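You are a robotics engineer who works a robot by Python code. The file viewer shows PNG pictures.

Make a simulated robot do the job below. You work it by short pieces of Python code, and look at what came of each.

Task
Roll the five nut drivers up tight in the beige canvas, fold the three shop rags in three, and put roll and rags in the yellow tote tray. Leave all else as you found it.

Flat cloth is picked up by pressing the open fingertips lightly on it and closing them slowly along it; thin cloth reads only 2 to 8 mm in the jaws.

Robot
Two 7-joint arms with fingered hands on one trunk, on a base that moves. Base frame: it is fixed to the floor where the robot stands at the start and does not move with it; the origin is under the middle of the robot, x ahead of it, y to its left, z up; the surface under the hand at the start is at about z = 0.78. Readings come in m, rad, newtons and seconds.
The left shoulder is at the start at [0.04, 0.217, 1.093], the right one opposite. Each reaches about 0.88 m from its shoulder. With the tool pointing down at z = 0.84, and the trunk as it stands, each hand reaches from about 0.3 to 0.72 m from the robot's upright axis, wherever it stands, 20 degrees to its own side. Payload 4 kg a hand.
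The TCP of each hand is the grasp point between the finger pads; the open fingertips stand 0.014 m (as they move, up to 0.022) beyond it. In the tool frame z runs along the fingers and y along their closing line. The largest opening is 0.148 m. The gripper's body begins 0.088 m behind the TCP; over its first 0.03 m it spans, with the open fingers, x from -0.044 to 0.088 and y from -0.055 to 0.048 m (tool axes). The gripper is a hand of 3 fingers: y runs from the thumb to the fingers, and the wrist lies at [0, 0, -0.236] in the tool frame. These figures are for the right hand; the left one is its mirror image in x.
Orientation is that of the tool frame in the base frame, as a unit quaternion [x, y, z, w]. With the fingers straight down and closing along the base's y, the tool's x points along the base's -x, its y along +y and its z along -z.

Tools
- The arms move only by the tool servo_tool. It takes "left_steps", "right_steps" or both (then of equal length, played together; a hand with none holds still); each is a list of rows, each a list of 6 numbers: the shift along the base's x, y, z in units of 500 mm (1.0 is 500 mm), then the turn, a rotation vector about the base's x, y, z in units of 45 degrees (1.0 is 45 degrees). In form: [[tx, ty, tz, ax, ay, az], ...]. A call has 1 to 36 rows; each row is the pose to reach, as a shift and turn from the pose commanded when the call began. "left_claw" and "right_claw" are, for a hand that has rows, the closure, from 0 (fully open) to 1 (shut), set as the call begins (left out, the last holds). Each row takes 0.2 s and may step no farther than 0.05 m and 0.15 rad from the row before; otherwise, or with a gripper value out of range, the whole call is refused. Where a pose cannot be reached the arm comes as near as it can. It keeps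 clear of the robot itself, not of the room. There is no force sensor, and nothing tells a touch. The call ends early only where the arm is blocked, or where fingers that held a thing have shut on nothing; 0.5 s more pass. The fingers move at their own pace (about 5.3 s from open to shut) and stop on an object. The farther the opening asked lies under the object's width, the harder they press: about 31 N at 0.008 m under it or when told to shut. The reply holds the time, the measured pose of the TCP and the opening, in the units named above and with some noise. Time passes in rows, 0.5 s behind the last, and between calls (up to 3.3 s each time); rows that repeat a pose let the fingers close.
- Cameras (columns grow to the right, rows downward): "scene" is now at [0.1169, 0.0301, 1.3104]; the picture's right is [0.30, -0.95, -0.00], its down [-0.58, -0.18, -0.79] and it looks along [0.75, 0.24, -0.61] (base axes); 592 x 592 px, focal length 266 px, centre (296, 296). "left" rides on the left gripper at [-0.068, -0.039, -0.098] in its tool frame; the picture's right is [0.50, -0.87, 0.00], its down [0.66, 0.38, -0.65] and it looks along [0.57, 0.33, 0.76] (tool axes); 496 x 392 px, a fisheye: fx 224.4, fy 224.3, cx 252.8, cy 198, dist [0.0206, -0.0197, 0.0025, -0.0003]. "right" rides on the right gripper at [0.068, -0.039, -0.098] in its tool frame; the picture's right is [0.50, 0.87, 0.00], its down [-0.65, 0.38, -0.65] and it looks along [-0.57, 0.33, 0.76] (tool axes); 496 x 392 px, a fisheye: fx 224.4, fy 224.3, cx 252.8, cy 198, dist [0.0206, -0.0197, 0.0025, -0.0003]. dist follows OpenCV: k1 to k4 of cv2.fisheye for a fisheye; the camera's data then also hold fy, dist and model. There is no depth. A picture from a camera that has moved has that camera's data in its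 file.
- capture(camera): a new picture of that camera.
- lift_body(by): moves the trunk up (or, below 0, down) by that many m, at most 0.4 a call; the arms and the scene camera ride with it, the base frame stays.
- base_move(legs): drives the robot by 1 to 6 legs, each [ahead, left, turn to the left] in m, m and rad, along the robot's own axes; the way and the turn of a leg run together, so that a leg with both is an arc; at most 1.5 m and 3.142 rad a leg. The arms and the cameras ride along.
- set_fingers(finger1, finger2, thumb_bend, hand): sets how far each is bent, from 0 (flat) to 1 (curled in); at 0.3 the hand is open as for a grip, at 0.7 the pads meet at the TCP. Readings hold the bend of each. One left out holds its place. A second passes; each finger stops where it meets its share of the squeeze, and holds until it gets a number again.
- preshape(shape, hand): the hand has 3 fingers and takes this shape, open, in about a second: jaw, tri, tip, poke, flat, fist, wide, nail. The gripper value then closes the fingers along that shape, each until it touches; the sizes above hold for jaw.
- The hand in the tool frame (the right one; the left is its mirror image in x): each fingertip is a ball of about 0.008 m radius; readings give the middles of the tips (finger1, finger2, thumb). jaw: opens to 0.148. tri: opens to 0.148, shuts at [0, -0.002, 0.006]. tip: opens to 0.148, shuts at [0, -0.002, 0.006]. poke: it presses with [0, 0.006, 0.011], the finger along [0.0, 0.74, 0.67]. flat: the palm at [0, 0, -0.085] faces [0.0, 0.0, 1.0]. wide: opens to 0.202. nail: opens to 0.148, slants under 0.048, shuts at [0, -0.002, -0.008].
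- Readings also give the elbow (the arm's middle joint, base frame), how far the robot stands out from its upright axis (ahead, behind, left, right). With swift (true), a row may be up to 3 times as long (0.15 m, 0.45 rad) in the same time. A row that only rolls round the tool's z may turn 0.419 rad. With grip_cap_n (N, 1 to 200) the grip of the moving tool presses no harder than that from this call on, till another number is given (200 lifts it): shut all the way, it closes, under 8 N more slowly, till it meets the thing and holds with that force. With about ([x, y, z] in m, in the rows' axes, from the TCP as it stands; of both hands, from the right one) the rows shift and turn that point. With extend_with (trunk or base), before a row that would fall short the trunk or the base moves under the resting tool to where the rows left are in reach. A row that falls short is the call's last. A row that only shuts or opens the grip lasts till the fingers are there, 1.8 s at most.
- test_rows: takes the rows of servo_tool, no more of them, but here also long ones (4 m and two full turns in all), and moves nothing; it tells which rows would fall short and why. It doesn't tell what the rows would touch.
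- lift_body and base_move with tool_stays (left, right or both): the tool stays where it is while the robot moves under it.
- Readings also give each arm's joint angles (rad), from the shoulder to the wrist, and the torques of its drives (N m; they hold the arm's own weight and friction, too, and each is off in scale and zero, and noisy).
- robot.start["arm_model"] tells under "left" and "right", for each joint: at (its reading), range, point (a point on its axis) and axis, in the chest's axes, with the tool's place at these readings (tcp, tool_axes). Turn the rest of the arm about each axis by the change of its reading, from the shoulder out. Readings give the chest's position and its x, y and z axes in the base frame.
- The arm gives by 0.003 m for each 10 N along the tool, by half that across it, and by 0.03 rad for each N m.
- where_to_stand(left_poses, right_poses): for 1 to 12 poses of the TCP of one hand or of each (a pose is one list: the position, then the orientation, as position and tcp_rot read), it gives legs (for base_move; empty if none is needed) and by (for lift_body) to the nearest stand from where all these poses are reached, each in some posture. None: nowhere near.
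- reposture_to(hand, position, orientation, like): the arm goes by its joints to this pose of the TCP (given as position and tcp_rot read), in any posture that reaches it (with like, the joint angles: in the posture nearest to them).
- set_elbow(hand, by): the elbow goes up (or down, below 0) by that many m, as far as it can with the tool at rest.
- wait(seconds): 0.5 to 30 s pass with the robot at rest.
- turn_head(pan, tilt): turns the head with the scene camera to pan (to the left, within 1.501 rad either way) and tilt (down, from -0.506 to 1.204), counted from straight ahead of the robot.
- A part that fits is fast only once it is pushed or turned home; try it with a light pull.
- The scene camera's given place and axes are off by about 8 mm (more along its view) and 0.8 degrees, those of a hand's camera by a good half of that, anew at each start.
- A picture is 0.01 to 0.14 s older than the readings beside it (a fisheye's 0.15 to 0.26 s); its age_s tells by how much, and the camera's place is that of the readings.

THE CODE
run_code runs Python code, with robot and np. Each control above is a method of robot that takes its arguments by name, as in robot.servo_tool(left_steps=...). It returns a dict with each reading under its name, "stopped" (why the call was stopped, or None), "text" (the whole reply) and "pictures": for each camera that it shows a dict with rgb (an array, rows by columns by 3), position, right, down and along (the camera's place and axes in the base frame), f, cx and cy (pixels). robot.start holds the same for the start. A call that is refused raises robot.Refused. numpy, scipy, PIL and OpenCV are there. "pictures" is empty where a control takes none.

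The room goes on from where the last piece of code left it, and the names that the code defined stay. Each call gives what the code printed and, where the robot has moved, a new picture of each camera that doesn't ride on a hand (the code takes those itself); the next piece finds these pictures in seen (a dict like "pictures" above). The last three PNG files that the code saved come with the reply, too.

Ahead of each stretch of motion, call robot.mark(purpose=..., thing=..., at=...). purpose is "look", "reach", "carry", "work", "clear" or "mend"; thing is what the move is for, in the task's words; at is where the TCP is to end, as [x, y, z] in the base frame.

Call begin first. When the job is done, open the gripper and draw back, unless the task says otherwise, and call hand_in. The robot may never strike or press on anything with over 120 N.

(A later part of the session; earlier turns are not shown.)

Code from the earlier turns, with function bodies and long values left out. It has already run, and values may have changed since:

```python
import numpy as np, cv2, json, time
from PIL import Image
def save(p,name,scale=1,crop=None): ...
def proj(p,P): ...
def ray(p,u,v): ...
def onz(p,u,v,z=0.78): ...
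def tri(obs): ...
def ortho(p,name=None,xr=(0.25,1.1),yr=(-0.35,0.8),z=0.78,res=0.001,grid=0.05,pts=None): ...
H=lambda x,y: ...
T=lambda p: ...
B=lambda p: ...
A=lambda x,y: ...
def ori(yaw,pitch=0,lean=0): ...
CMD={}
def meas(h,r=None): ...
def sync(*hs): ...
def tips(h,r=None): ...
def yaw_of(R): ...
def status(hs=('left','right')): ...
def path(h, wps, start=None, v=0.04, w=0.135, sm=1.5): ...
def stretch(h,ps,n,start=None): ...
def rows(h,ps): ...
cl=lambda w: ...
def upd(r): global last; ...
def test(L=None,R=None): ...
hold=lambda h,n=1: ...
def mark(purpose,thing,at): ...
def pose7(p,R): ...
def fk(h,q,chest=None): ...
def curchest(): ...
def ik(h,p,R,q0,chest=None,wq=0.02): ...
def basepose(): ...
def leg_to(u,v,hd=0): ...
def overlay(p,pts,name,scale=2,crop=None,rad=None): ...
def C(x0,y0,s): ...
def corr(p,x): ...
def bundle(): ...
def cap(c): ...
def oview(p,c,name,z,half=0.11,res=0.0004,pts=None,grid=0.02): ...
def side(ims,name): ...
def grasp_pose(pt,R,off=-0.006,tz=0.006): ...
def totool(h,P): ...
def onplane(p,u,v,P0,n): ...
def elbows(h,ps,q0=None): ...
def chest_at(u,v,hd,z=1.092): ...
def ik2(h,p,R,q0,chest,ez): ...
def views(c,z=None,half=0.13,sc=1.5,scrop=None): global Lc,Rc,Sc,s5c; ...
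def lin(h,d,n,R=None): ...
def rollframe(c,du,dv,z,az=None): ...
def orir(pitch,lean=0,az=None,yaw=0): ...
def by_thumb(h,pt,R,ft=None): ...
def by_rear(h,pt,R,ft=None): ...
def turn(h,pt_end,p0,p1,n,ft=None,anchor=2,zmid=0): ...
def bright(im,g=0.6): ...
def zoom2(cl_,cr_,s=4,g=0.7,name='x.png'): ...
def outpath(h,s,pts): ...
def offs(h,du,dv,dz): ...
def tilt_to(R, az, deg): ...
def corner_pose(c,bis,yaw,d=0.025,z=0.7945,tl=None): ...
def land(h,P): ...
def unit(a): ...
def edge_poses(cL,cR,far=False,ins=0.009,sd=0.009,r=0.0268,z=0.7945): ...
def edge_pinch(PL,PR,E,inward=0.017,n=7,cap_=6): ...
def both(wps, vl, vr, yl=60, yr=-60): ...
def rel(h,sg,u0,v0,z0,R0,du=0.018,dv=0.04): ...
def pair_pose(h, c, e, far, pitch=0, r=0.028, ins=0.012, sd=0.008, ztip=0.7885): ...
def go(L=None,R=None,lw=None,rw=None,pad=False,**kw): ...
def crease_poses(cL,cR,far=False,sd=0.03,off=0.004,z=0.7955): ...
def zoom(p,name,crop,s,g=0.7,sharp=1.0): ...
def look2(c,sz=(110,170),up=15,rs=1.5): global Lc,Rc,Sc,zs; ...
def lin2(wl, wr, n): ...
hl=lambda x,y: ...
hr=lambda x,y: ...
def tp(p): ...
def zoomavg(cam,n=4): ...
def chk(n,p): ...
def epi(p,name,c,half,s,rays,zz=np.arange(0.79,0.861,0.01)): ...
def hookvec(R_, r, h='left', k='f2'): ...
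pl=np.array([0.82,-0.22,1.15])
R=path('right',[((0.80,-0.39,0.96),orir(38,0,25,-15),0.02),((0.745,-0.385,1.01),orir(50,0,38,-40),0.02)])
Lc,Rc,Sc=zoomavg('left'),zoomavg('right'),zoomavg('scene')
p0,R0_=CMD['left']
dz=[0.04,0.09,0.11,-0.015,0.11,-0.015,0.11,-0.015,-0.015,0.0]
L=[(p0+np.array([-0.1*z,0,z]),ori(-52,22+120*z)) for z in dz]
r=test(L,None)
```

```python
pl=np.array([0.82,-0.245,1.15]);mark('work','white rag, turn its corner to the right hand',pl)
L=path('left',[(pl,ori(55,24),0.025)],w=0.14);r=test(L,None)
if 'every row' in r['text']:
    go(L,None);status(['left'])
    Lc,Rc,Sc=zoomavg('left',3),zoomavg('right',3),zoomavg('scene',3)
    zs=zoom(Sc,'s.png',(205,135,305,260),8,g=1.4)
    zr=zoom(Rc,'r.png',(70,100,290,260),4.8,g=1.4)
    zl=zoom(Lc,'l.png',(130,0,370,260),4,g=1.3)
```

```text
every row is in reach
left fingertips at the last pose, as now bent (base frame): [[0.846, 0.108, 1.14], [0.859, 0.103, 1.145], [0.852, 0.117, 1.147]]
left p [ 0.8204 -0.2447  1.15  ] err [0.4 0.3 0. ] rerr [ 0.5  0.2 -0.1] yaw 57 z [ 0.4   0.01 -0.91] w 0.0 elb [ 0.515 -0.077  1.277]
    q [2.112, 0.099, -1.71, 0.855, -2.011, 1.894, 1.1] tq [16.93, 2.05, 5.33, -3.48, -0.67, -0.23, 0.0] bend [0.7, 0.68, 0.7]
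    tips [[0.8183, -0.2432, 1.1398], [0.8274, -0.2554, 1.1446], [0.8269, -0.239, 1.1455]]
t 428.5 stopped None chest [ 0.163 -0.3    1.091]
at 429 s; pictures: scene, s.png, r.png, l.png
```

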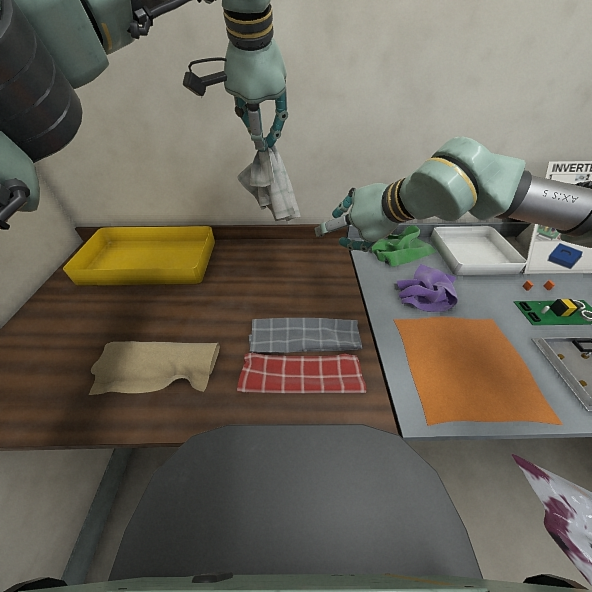

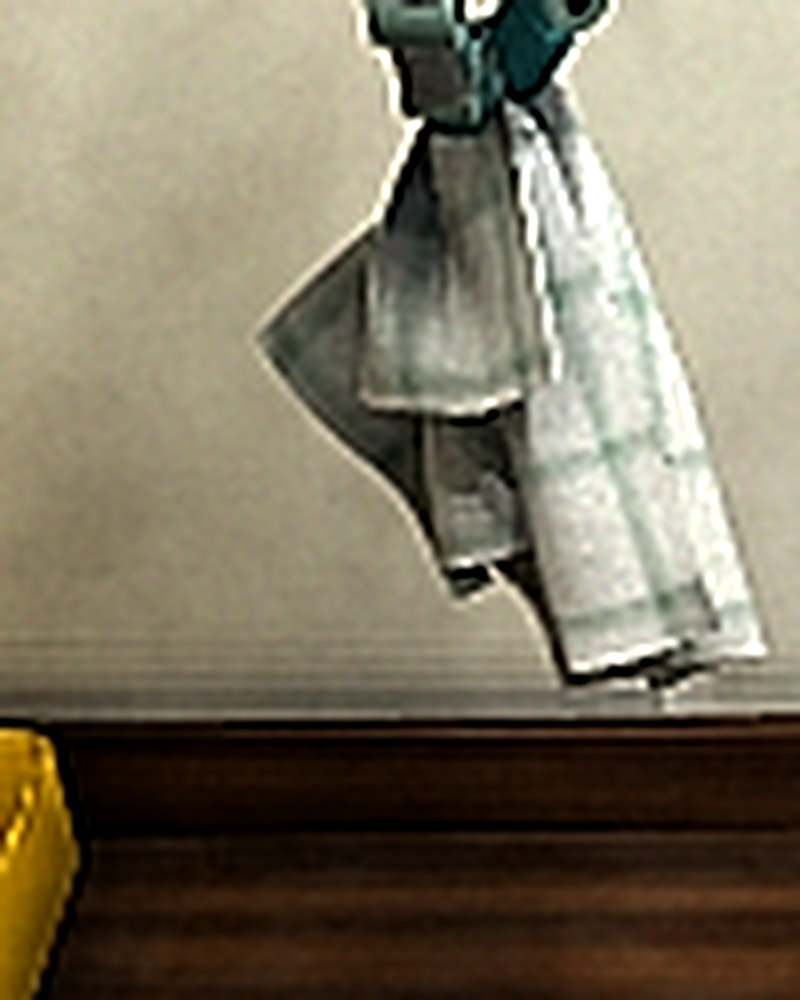

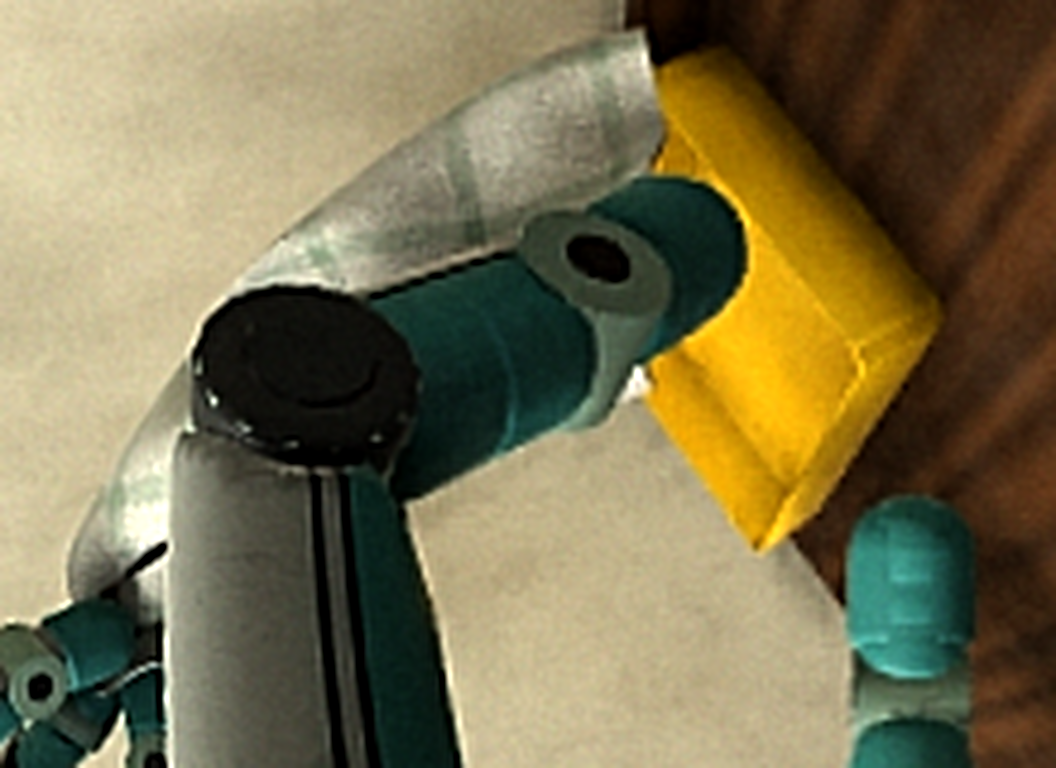

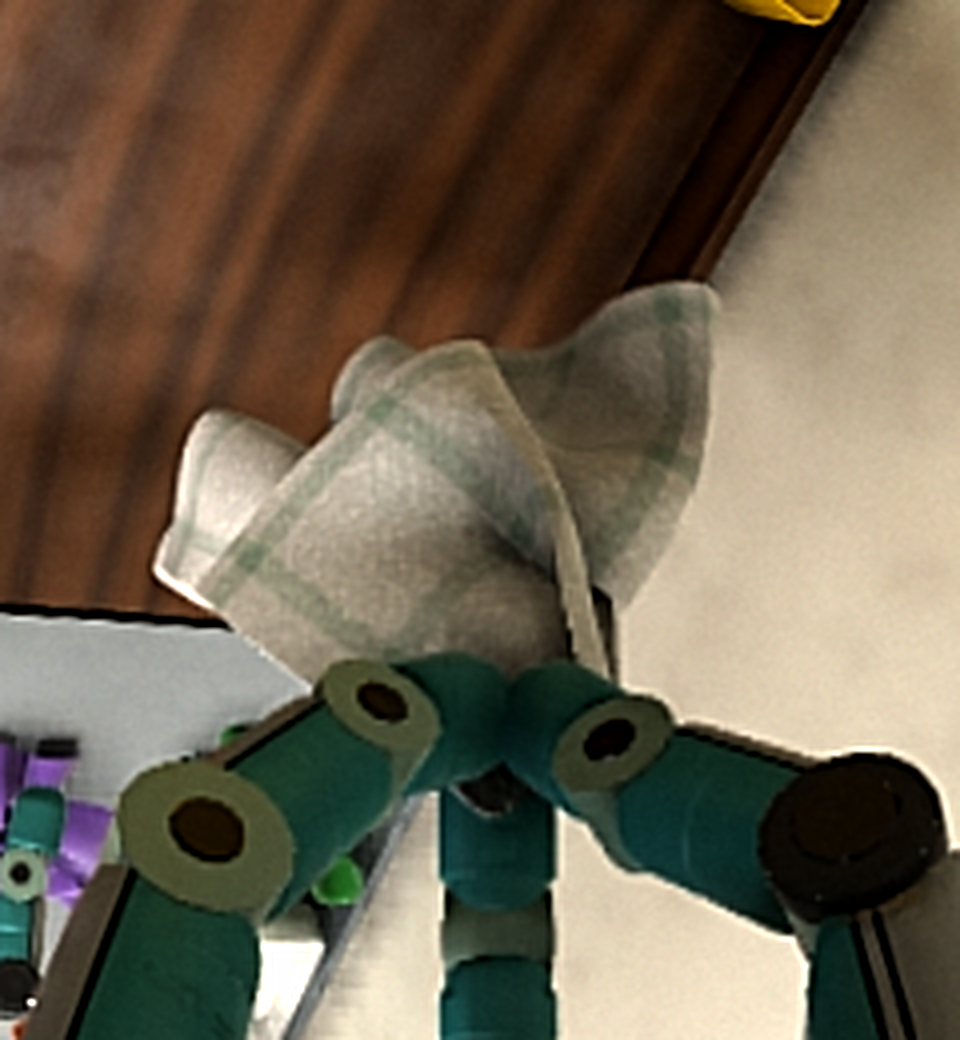

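```python
for nm,o in [('A near-bottom',[(Sc,*zs(565,682)),(Lc,*zl(205,412))]),('A r',[(Sc,*zs(565,682)),(Rc,*zr(648,385))]),('B right-bottom SL',[(Sc,*zs(770,657)),(Lc,*zl(155,570))]),('B SR',[(Sc,*zs(770,657)),(Rc,*zr(643,30))]),
  ('far corner',[(Sc,*zs(258,340)),(Lc,*zl(712,290))]),('flap left',[(Sc,*zs(362,405)),(Lc,*zl(475,340))]),('flap right',[(Sc,*zs(545,385)),(Lc,*zl(198,600))]),('dark',[(Sc,*zs(445,565)),(Lc,*zl(385,337))]),('low',[(Sc,*zs(660,690)),(Rc,*zr(665,135))])]:
    X,e=tri(o);print(nm,X.round(3),e)
zs2=zoom(Sc,'s.png',(232,140,306,228),12,g=1.0,sharp=0.6)
Rf=Rc;zoom(Rc,'r.png',(60,90,240,250),6,g=2.0,sharp=0.5)
```

```text
A near-bottom [ 0.802 -0.262  0.997] [array([ 0.9, -0.5]), array([-0.2, -2. ])]
A r [ 0.804 -0.26   0.998] [array([-0.2, -1.6]), array([ 3. , -0.3])]
B right-bottom SL [ 0.801 -0.315  1.002] [array([-0.6,  0.5]), array([0.2, 1.4])]
B SR [ 0.857 -0.318  0.973] [array([-0.1, -0.4]), array([ 1. , -0.1])]
far corner [ 0.882 -0.177  1.058] [array([ 1.4, -0.6]), array([ 0.3, -3.5])]
flap left [ 0.835 -0.21   1.058] [array([ 0.6, -0.3]), array([-0. , -1.7])]
flap right [ 0.789 -0.263  1.084] [array([ 1.2, -1.2]), array([-0.8, -4.2])]
dark [ 0.836 -0.227  1.013] [array([ 0.4, -0.2]), array([-0. , -0.9])]
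low [ 0.849 -0.284  0.968] [array([-0.1, -0.8]), array([ 1.6, -0.1])]
at 429 s; pictures: s.png, r.png
```

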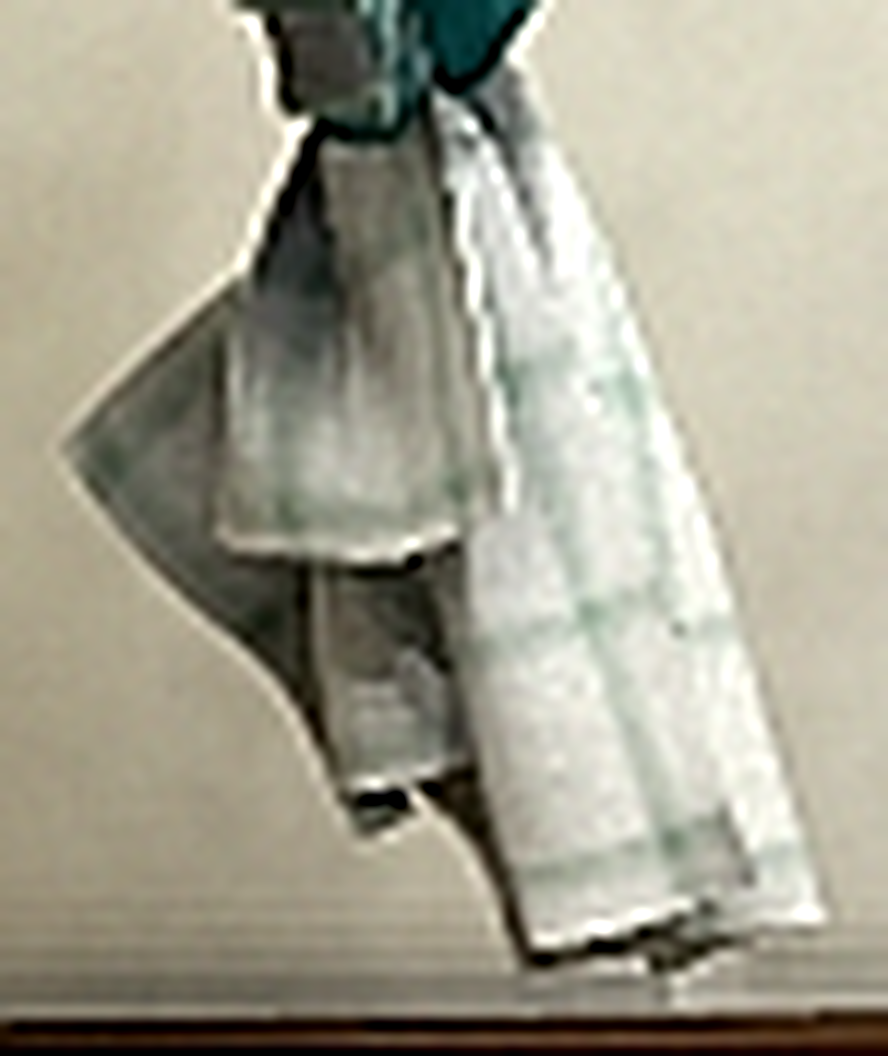

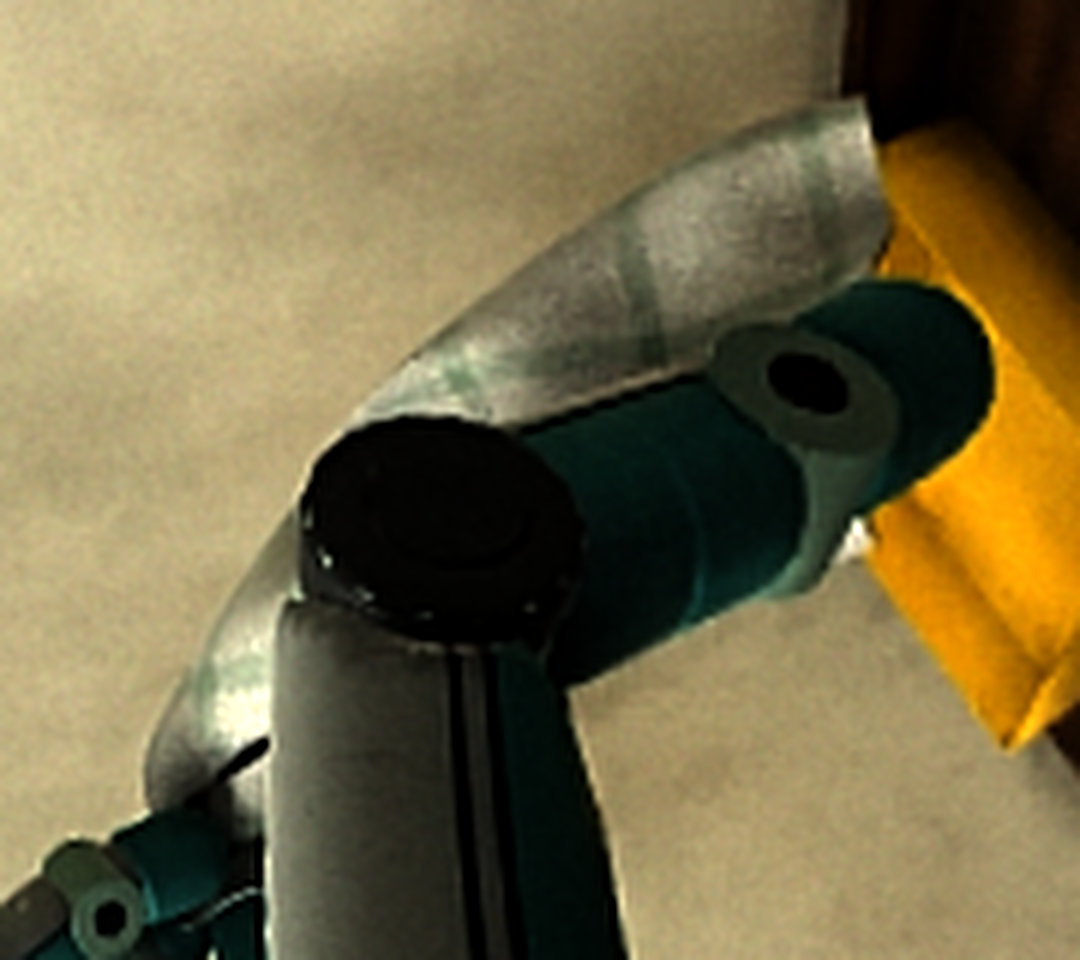

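```python
pl=np.array([0.84,-0.215,1.15]);mark('mend','white rag, bring a true corner to the right hand',pl)
L=path('left',[(pl,ori(-100,26),0.025)],w=0.14)
R=path('right',[((0.70,-0.335,1.0),orir(50,0,48,-45),0.02)])
r=test(L,R)
if 'every row' in r['text']:
    go(L,R);status(['left','right'])
    Lc,Rc,Sc=zoomavg('left',3),zoomavg('right',3),zoomavg('scene',3)
    zs=zoom(Sc,'s.png',(205,135,305,265),8,g=1.4)
    zr=zoom(Rc,'r.png',(70,100,340,300),4,g=1.4)
    zl=zoom(Lc,'l.png',(130,60,400,320),3.6,g=1.3)
```

```text
every row is in reach
left fingertips at the last pose, as now bent (base frame): [[0.863, 0.149, 1.146], [0.849, 0.149, 1.14], [0.859, 0.138, 1.144]]
right fingertips at the last pose, as now bent (base frame): [[0.778, -0.038, 0.974], [0.749, -0.002, 1.003], [0.803, -0.011, 1.014]]
left p [ 0.8402 -0.2148  1.1497] err [ 0.2  0.2 -0.3] rerr [ 0.   0.  -0.3] yaw -99 z [ 0.44 -0.   -0.9 ] w 0.0 elb [ 0.508 -0.063  1.287]
    q [2.159, 0.133, -1.888, 0.841, -1.801, 1.728, -1.607] tq [16.9, 2.07, 3.99, -3.94, -0.63, -0.2, -0.02] bend [0.7, 0.68, 0.7]
    tips [[0.8493, -0.2134, 1.1458], [0.8361, -0.2068, 1.1391], [0.842, -0.2217, 1.143]]
right p [ 0.7005 -0.3347  1.0002] err [0.5 0.3 0.2] rerr [ 0.1  0.1 -0.3] yaw -10 z [ 0.51  0.57 -0.64] w 0.0477 elb [ 0.491 -0.732  1.121]
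    q [1.656, 0.709, -1.464, 2.077, -2.246, 1.114, 1.164] tq [16.38, -0.64, 7.28, -0.5, -0.26, -0.76, -0.07] bend [0.57, 0.57, 0.57]
    tips [[0.6954, -0.3514, 0.9733], [0.6842, -0.3066, 1.0023], [0.7294, -0.3364, 1.014]]
t 433.5 stopped None chest [ 0.163 -0.299  1.091]
at 434 s; pictures: scene, s.png, r.png, l.png
```

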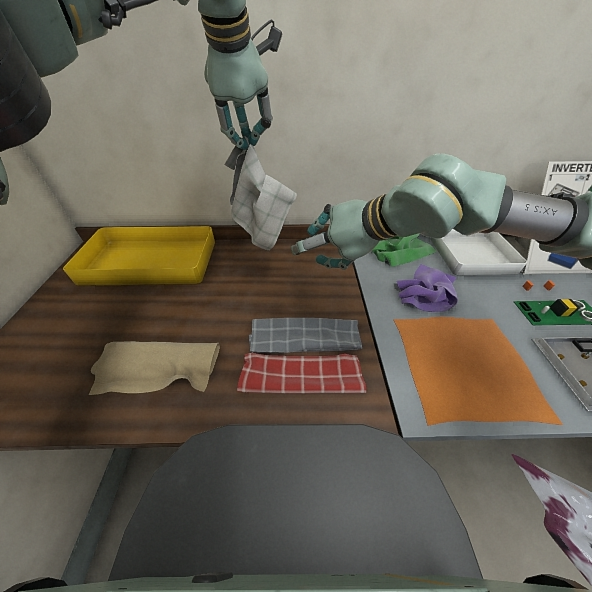

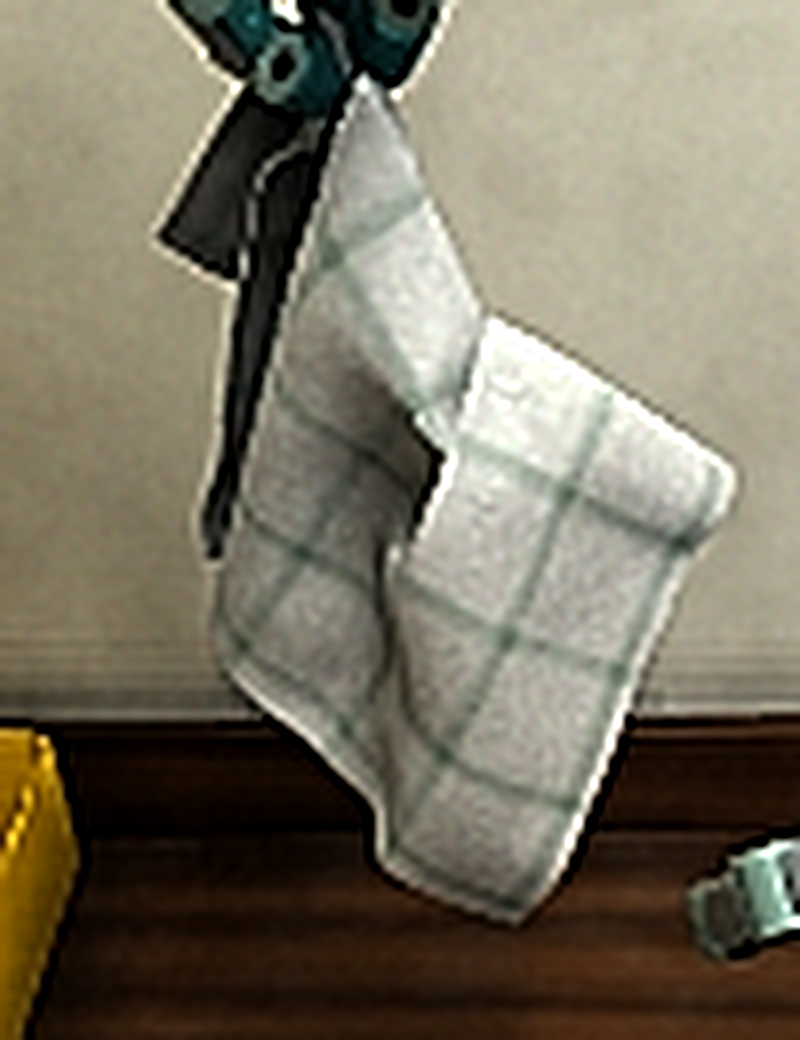

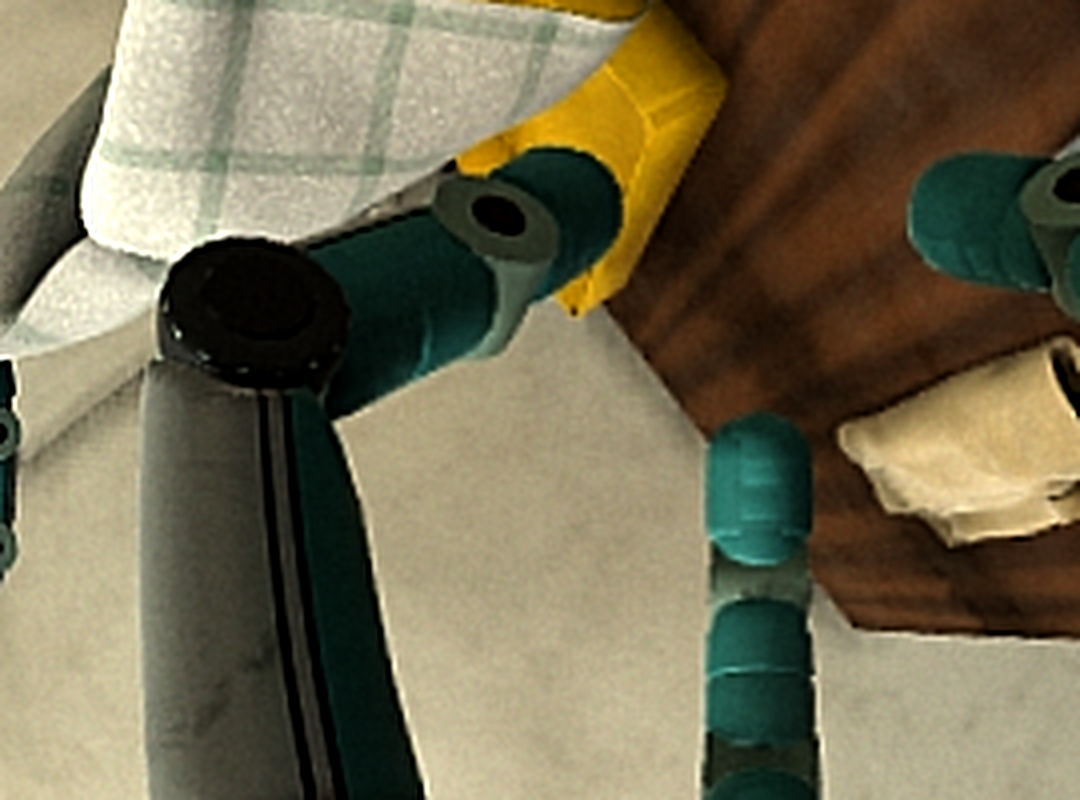

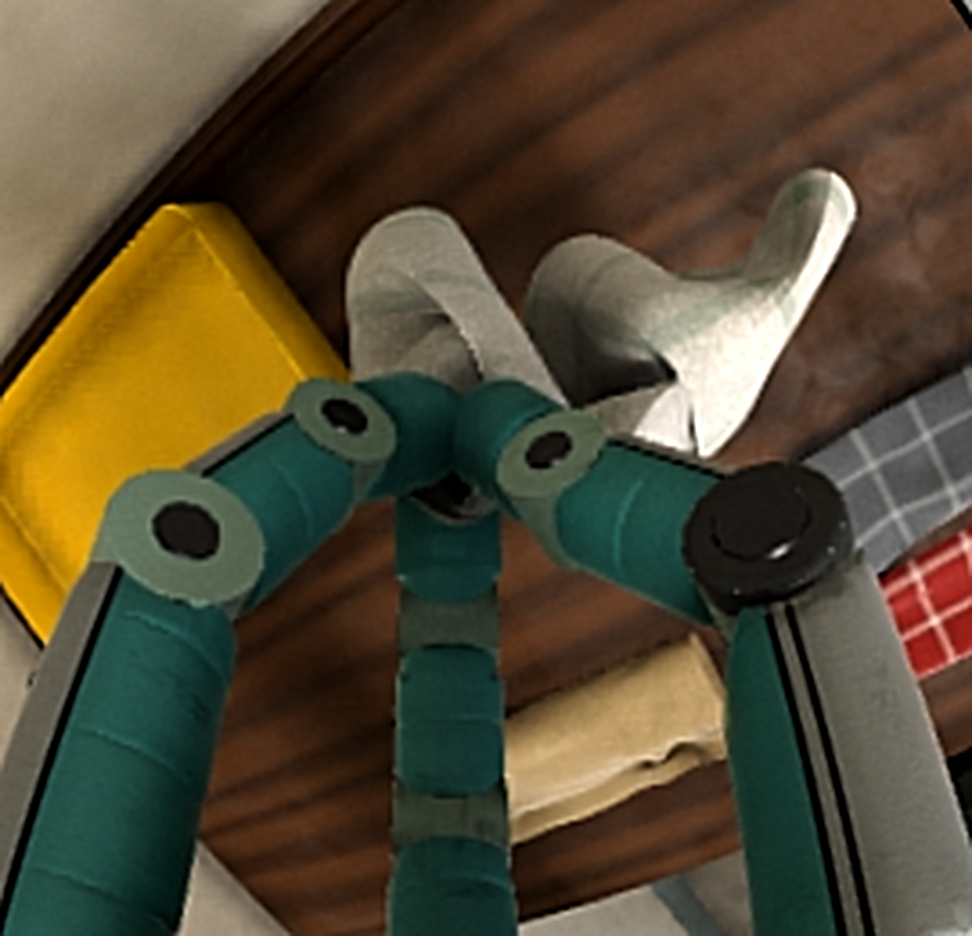

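```python
zr=zoom(Rc,'r.png',(70,30,280,200),5,g=1.4)
print(Rc['position'],Lc['position'])
```

```text
[ 0.6985 -0.4498  1.0544] [ 0.8537 -0.2656  1.263 ]
at 434 s; pictures: r.png
```

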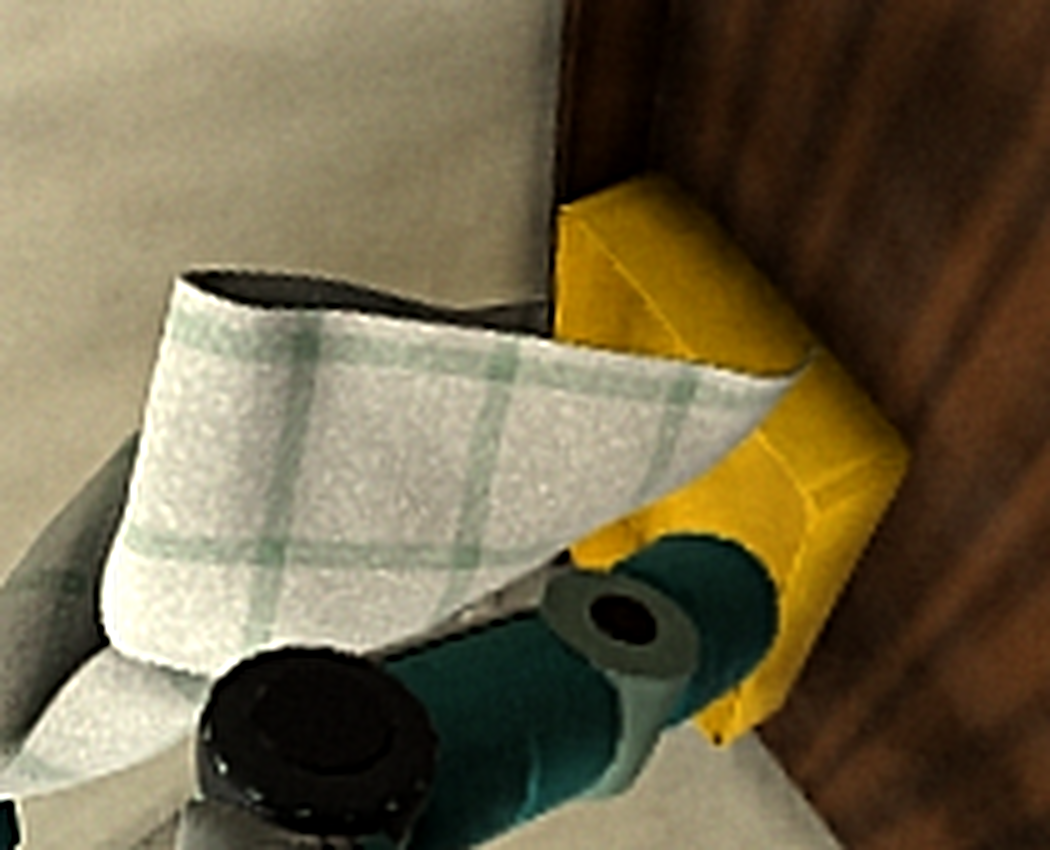

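```python
PT={}
for nm,a,b in [('e3',(685,548),(305,342)),('e4',(622,672),(502,365)),('e5',(575,805),(682,392)),('i3',(567,493),(270,553)),('i4',(510,637),(467,560)),('tip',(520,925),(820,352)),('edge5',(592,810),(690,368)),('fold',(740,480),(178,275))]:
    X,e=tri([(Sc,*zs(*a)),(Rc,*zr(*b))]);PT[nm]=X;print(nm,X.round(4),e,'L',((proj(Lc,X)-[130,60])*3.6).round())
zoom(Rc,'r.png',(170,80,260,150),12,g=1.0,sharp=0.5);zs3=zoom(Sc,'s.png',(240,215,290,260),16,g=1.8,sharp=0.5)
```

```text
e3 [ 0.8222 -0.2935  1.026 ] [array([ 0.2, -0.9]), array([ 2.2, -0.1])] L [823. 251.]
e4 [ 0.8103 -0.2752  0.9952] [array([ 0. , -0.6]), array([ 1.4, -0.1])] L [780. 307.]
e5 [ 0.7943 -0.2609  0.9634] [array([-0.1, -0.7]), array([ 1.7, -0.1])] L [760. 354.]
i3 [ 0.8075 -0.2634  1.0479] [array([ 0.1, -0.6]), array([ 1.4, -0.1])] L [771. 363.]
i4 [ 0.7922 -0.2469  1.0156] [array([ 0. , -0.5]), array([ 1.1, -0.1])] L [741. 413.]
tip [ 0.7975 -0.2417  0.9202] [array([-0.2, -0.8]), array([ 1.7, -0.1])] L [709. 354.]
edge5 [ 0.7959 -0.2655  0.9608] [array([-0.1, -0.8]), array([ 1.9, -0.1])] L [768. 343.]
fold [ 0.8357 -0.309   1.0396] [array([ 0.4, -1.3]), array([ 3.4, -0. ])] L [851. 181.]
at 434 s; pictures: r.png, s.png
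```

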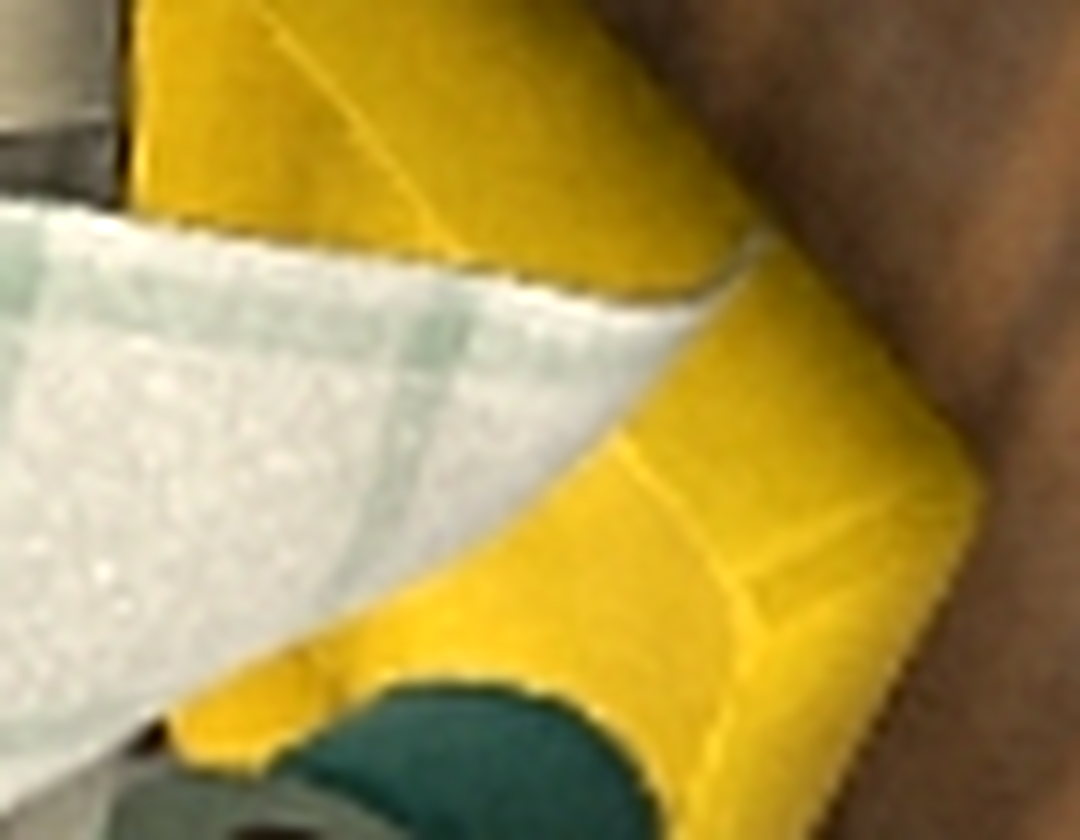

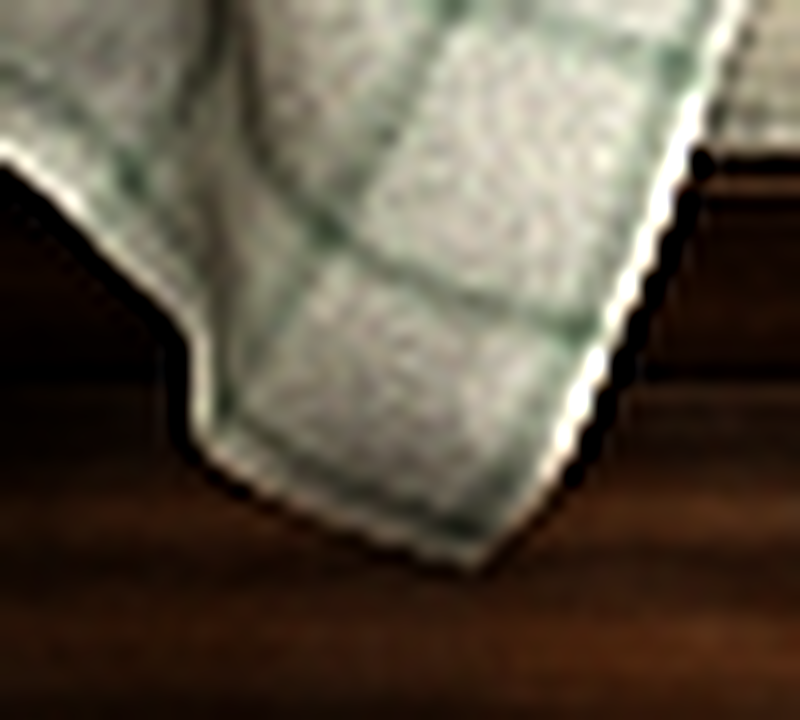

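```python
RG=orir(55,0,60,-75);Pc=np.array([0.786,-0.234,0.946]);PG=Pc-RG.apply([0,0,0.006])
pre=PG-0.058*unit(np.array([0.15,0.99,0.0]))
mark('reach','white rag corner',PG)
R=path('right',[(pre+[-0.01,-0.015,0.005],orir(54,0,58,-70),0.03),(pre,RG,0.015)])
print(elbows('right',R+path('right',[(PG,RG)],start=R[-1]))[[-5,-1]].round(2))
r=test(None,R)
if 'every row' in r['text']:
    go(None,R);status(['right'])
    R_a,zr_a=Rc,zr
    Lc,Rc,Sc=zoomavg('left',2),zoomavg('right',2),zoomavg('scene',2)
    zr=zoom(Rc,'r.png',(120,70,360,270),4.3,g=1.3)
    im=np.array(Image.open('r.png'))
    for X,c in [(PT['tip'],(255,0,0)),(PT['edge5'],(255,0,0)),(PT['e5'],(255,0,0)),(Pc,(0,0,255))]:
        a=((proj(Rc,X)-[120,70]+.5)*4.3).astype(int);cv2.circle(im,tuple(int(t) for t in a),5,c,1)
    Image.fromarray(im).save('r.png')
    zs=zoom(Sc,'s.png',(215,170,325,280),7,g=1.4)
```

```text
[[ 0.52 -0.69  1.05  0.    0.    1.42  0.57 -1.35  1.66 -1.95  0.89  1.09]
 [ 0.54 -0.64  1.05  0.    0.    1.43  0.42 -1.36  1.56 -2.02  0.89  1.17]]
every row is in reach
right fingertips at the last pose, as now bent (base frame): [[0.818, 0.033, 0.922], [0.808, 0.065, 0.965], [0.86, 0.051, 0.953]]
right p [ 0.7755 -0.2945  0.9499] err [0.6 1.1 0.5] rerr [-0.3  0.1  0.2] yaw -21 z [ 0.41  0.71 -0.58] w 0.0478 elb [ 0.516 -0.688  1.054]
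    q [1.429, 0.567, -1.361, 1.667, -1.941, 0.881, 1.11] tq [18.22, 0.15, 7.47, 0.62, 0.09, -0.93, -0.13] bend [0.57, 0.57, 0.57]
    tips [[0.7612, -0.3018, 0.9221], [0.7645, -0.2676, 0.9644], [0.8064, -0.3021, 0.9536]]
t 435.7 stopped None chest [ 0.163 -0.299  1.093]
at 436 s; pictures: scene, r.png, s.png
```

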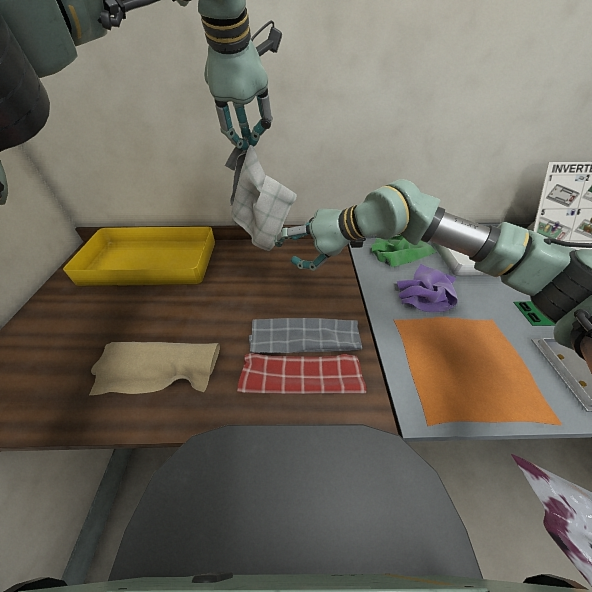

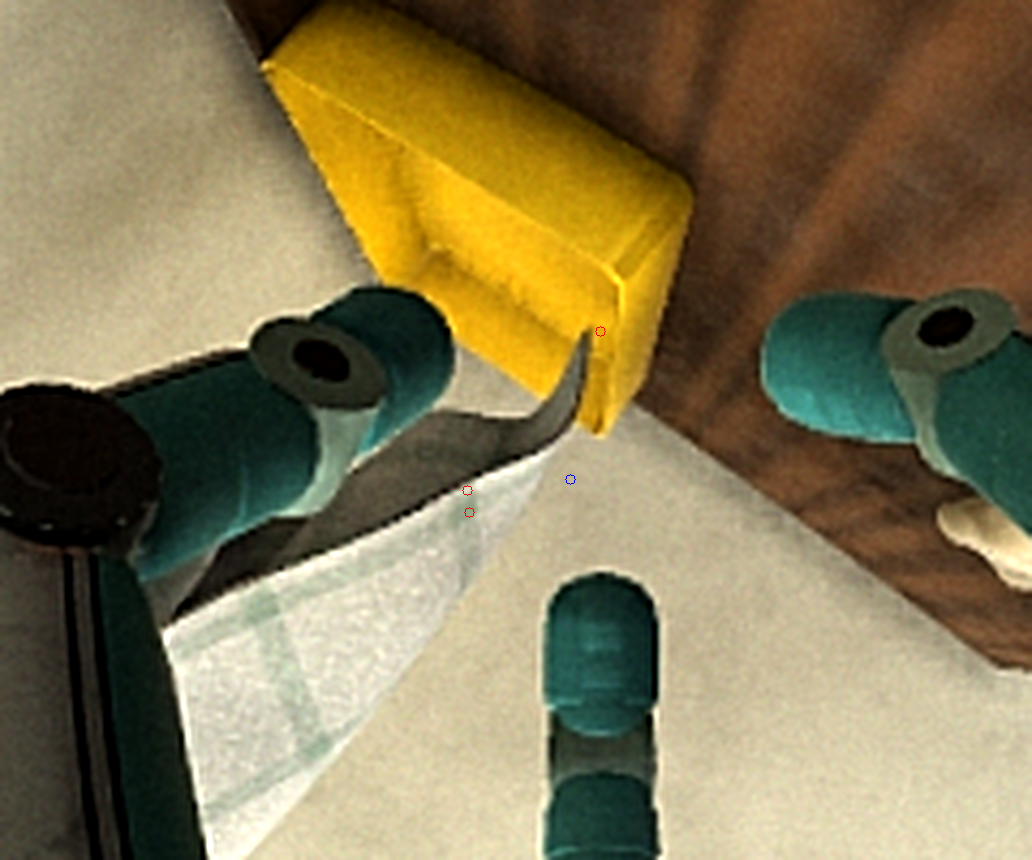

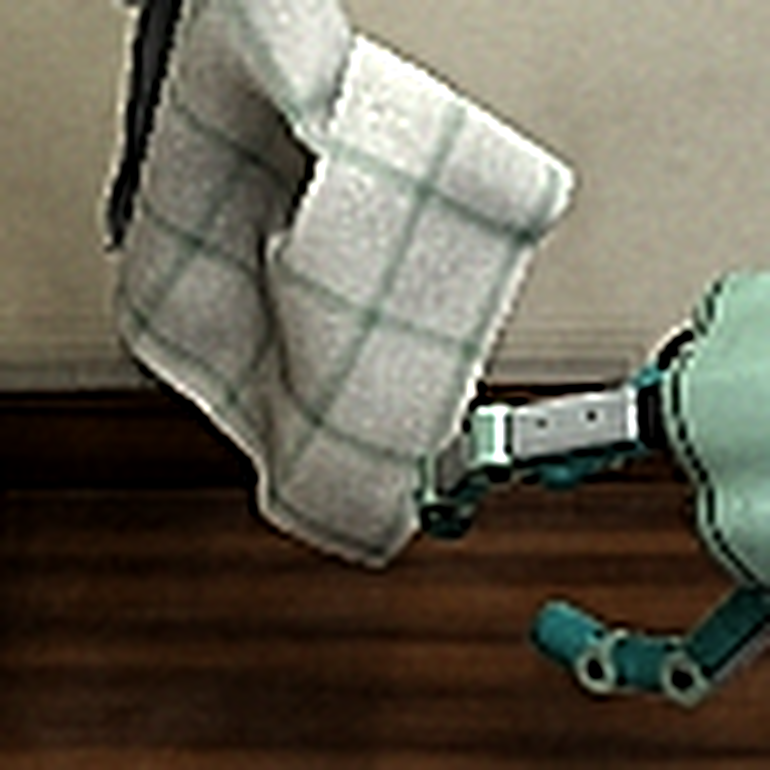

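```python
PG=PG+[0.004,0,-0.001]
go(None,path('right',[(PG,RG,0.016)]))
go(None,hold('right',1),rw=0,grip_cap_n=14)
status(['right'])
Lc,Rc,Sc=cap('left'),cap('right'),cap('scene')
zr=zoom(Rc,'r.png',(120,70,370,280),4,g=1.3);zs=zoom(Sc,'s.png',(215,135,325,280),6,g=1.4)
```

```text
right p [ 0.7879 -0.237   0.9493] err [0.4 1.2 0.9] rerr [-0.3  0.1  0.2] yaw -21 z [ 0.41  0.71 -0.58] w 0.0 elb [ 0.539 -0.638  1.054]
    q [1.44, 0.417, -1.374, 1.56, -2.011, 0.883, 1.173] tq [19.29, 0.6, 7.29, 0.41, -0.04, -0.71, -0.17] bend [0.69, 0.69, 0.7]
    tips [[0.7849, -0.2332, 0.9389], [0.7868, -0.2258, 0.948], [0.7974, -0.2338, 0.946]]
t 439.9 stopped None chest [ 0.163 -0.299  1.093]
at 440 s; pictures: scene, r.png, s.png
```

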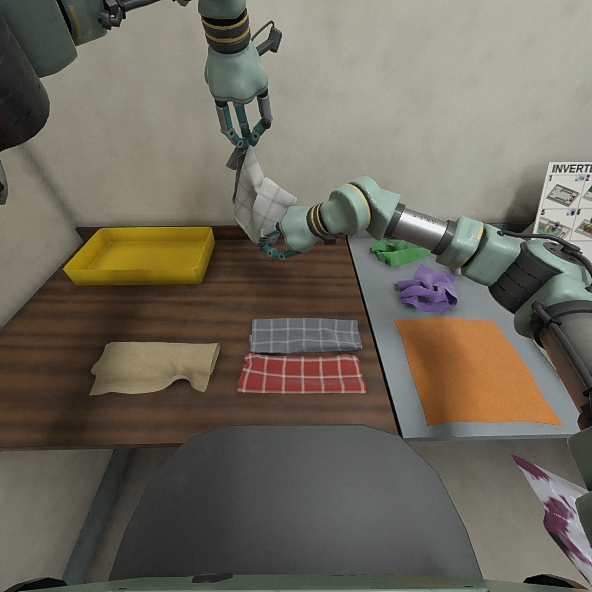

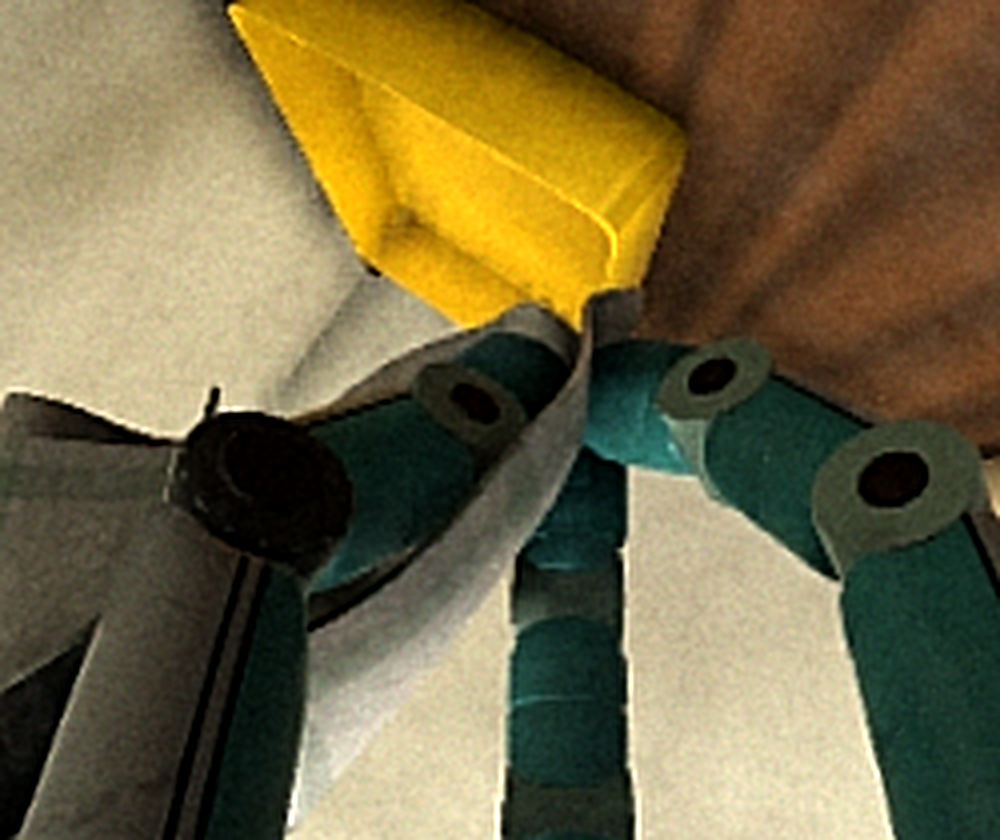

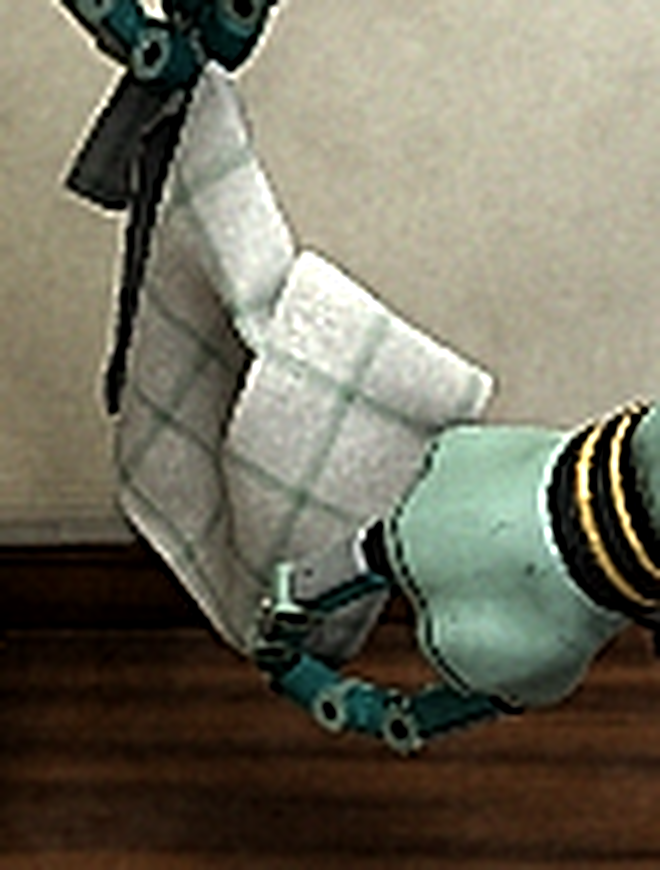

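```python
mark('work','white rag, pull it open',[0.81,-0.335,1.11])
L,R=lin2([((0.832,-0.165,1.135),ori(-95,26)),((0.82,-0.115,1.095),ori(-85,26)),((0.80,-0.092,1.06),ori(-70,28))],
         [((0.79,-0.30,0.95),orir(50,0,52,-70)),((0.80,-0.345,1.01),orir(38,0,35,-58)),((0.81,-0.333,1.11),ori(-30,24))],[5,5,6])
print([round(float(np.linalg.norm(a[0]-b[0])),3) for a,b in zip(L,R)])
r=test(L,R)
if 'every row' in r['text']:
    go(L,R);status(['left','right']);look2([0.8,-0.21,1.1],(200,170),30)
```

```text
[0.209, 0.21, 0.212, 0.217, 0.224, 0.229, 0.229, 0.228, 0.231, 0.237, 0.241, 0.241, 0.237, 0.236, 0.237, 0.241, 0.245, 0.246]
every row is in reach
left fingertips at the last pose, as now bent (base frame): [[0.773, 0.248, 1.056], [0.763, 0.24, 1.048], [0.776, 0.236, 1.056]]
right fingertips at the last pose, as now bent (base frame): [[0.872, 0.021, 1.101], [0.874, 0.031, 1.103], [0.885, 0.025, 1.107]]
left p [ 0.7999 -0.0921  1.0606] err [-0.1 -0.1  0.6] rerr [-0.1 -0.  -0.3] yaw -72 z [ 0.47 -0.   -0.88] w 0.0 elb [0.481 0.099 1.241]
    q [2.079, 0.6, -1.833, 1.492, -2.004, 1.571, -0.798] tq [15.93, -1.82, 6.92, -3.7, -0.76, -0.22, 0.0] bend [0.7, 0.68, 0.7]
    tips [[0.808, -0.0881, 1.0572], [0.7936, -0.0893, 1.0485], [0.8051, -0.0987, 1.0557]]
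right p [ 0.8107 -0.3318  1.1104] err [0.7 1.2 0.4] rerr [-0.3 -0.  -0.1] yaw -32 z [ 0.41 -0.01 -0.91] w 0.0 elb [ 0.517 -0.527  1.269]
    q [2.086, 0.106, -1.756, 1.011, -1.953, 1.777, 0.855] tq [19.72, 2.86, 4.45, -2.69, -0.26, -0.52, -0.06] bend [0.69, 0.69, 0.7]
    tips [[0.805, -0.3334, 1.0997], [0.8113, -0.3245, 1.1029], [0.8193, -0.3353, 1.1065]]
t 445.0 stopped None chest [ 0.163 -0.298  1.092]
at 445 s; pictures: scene, s.png, h.png
```

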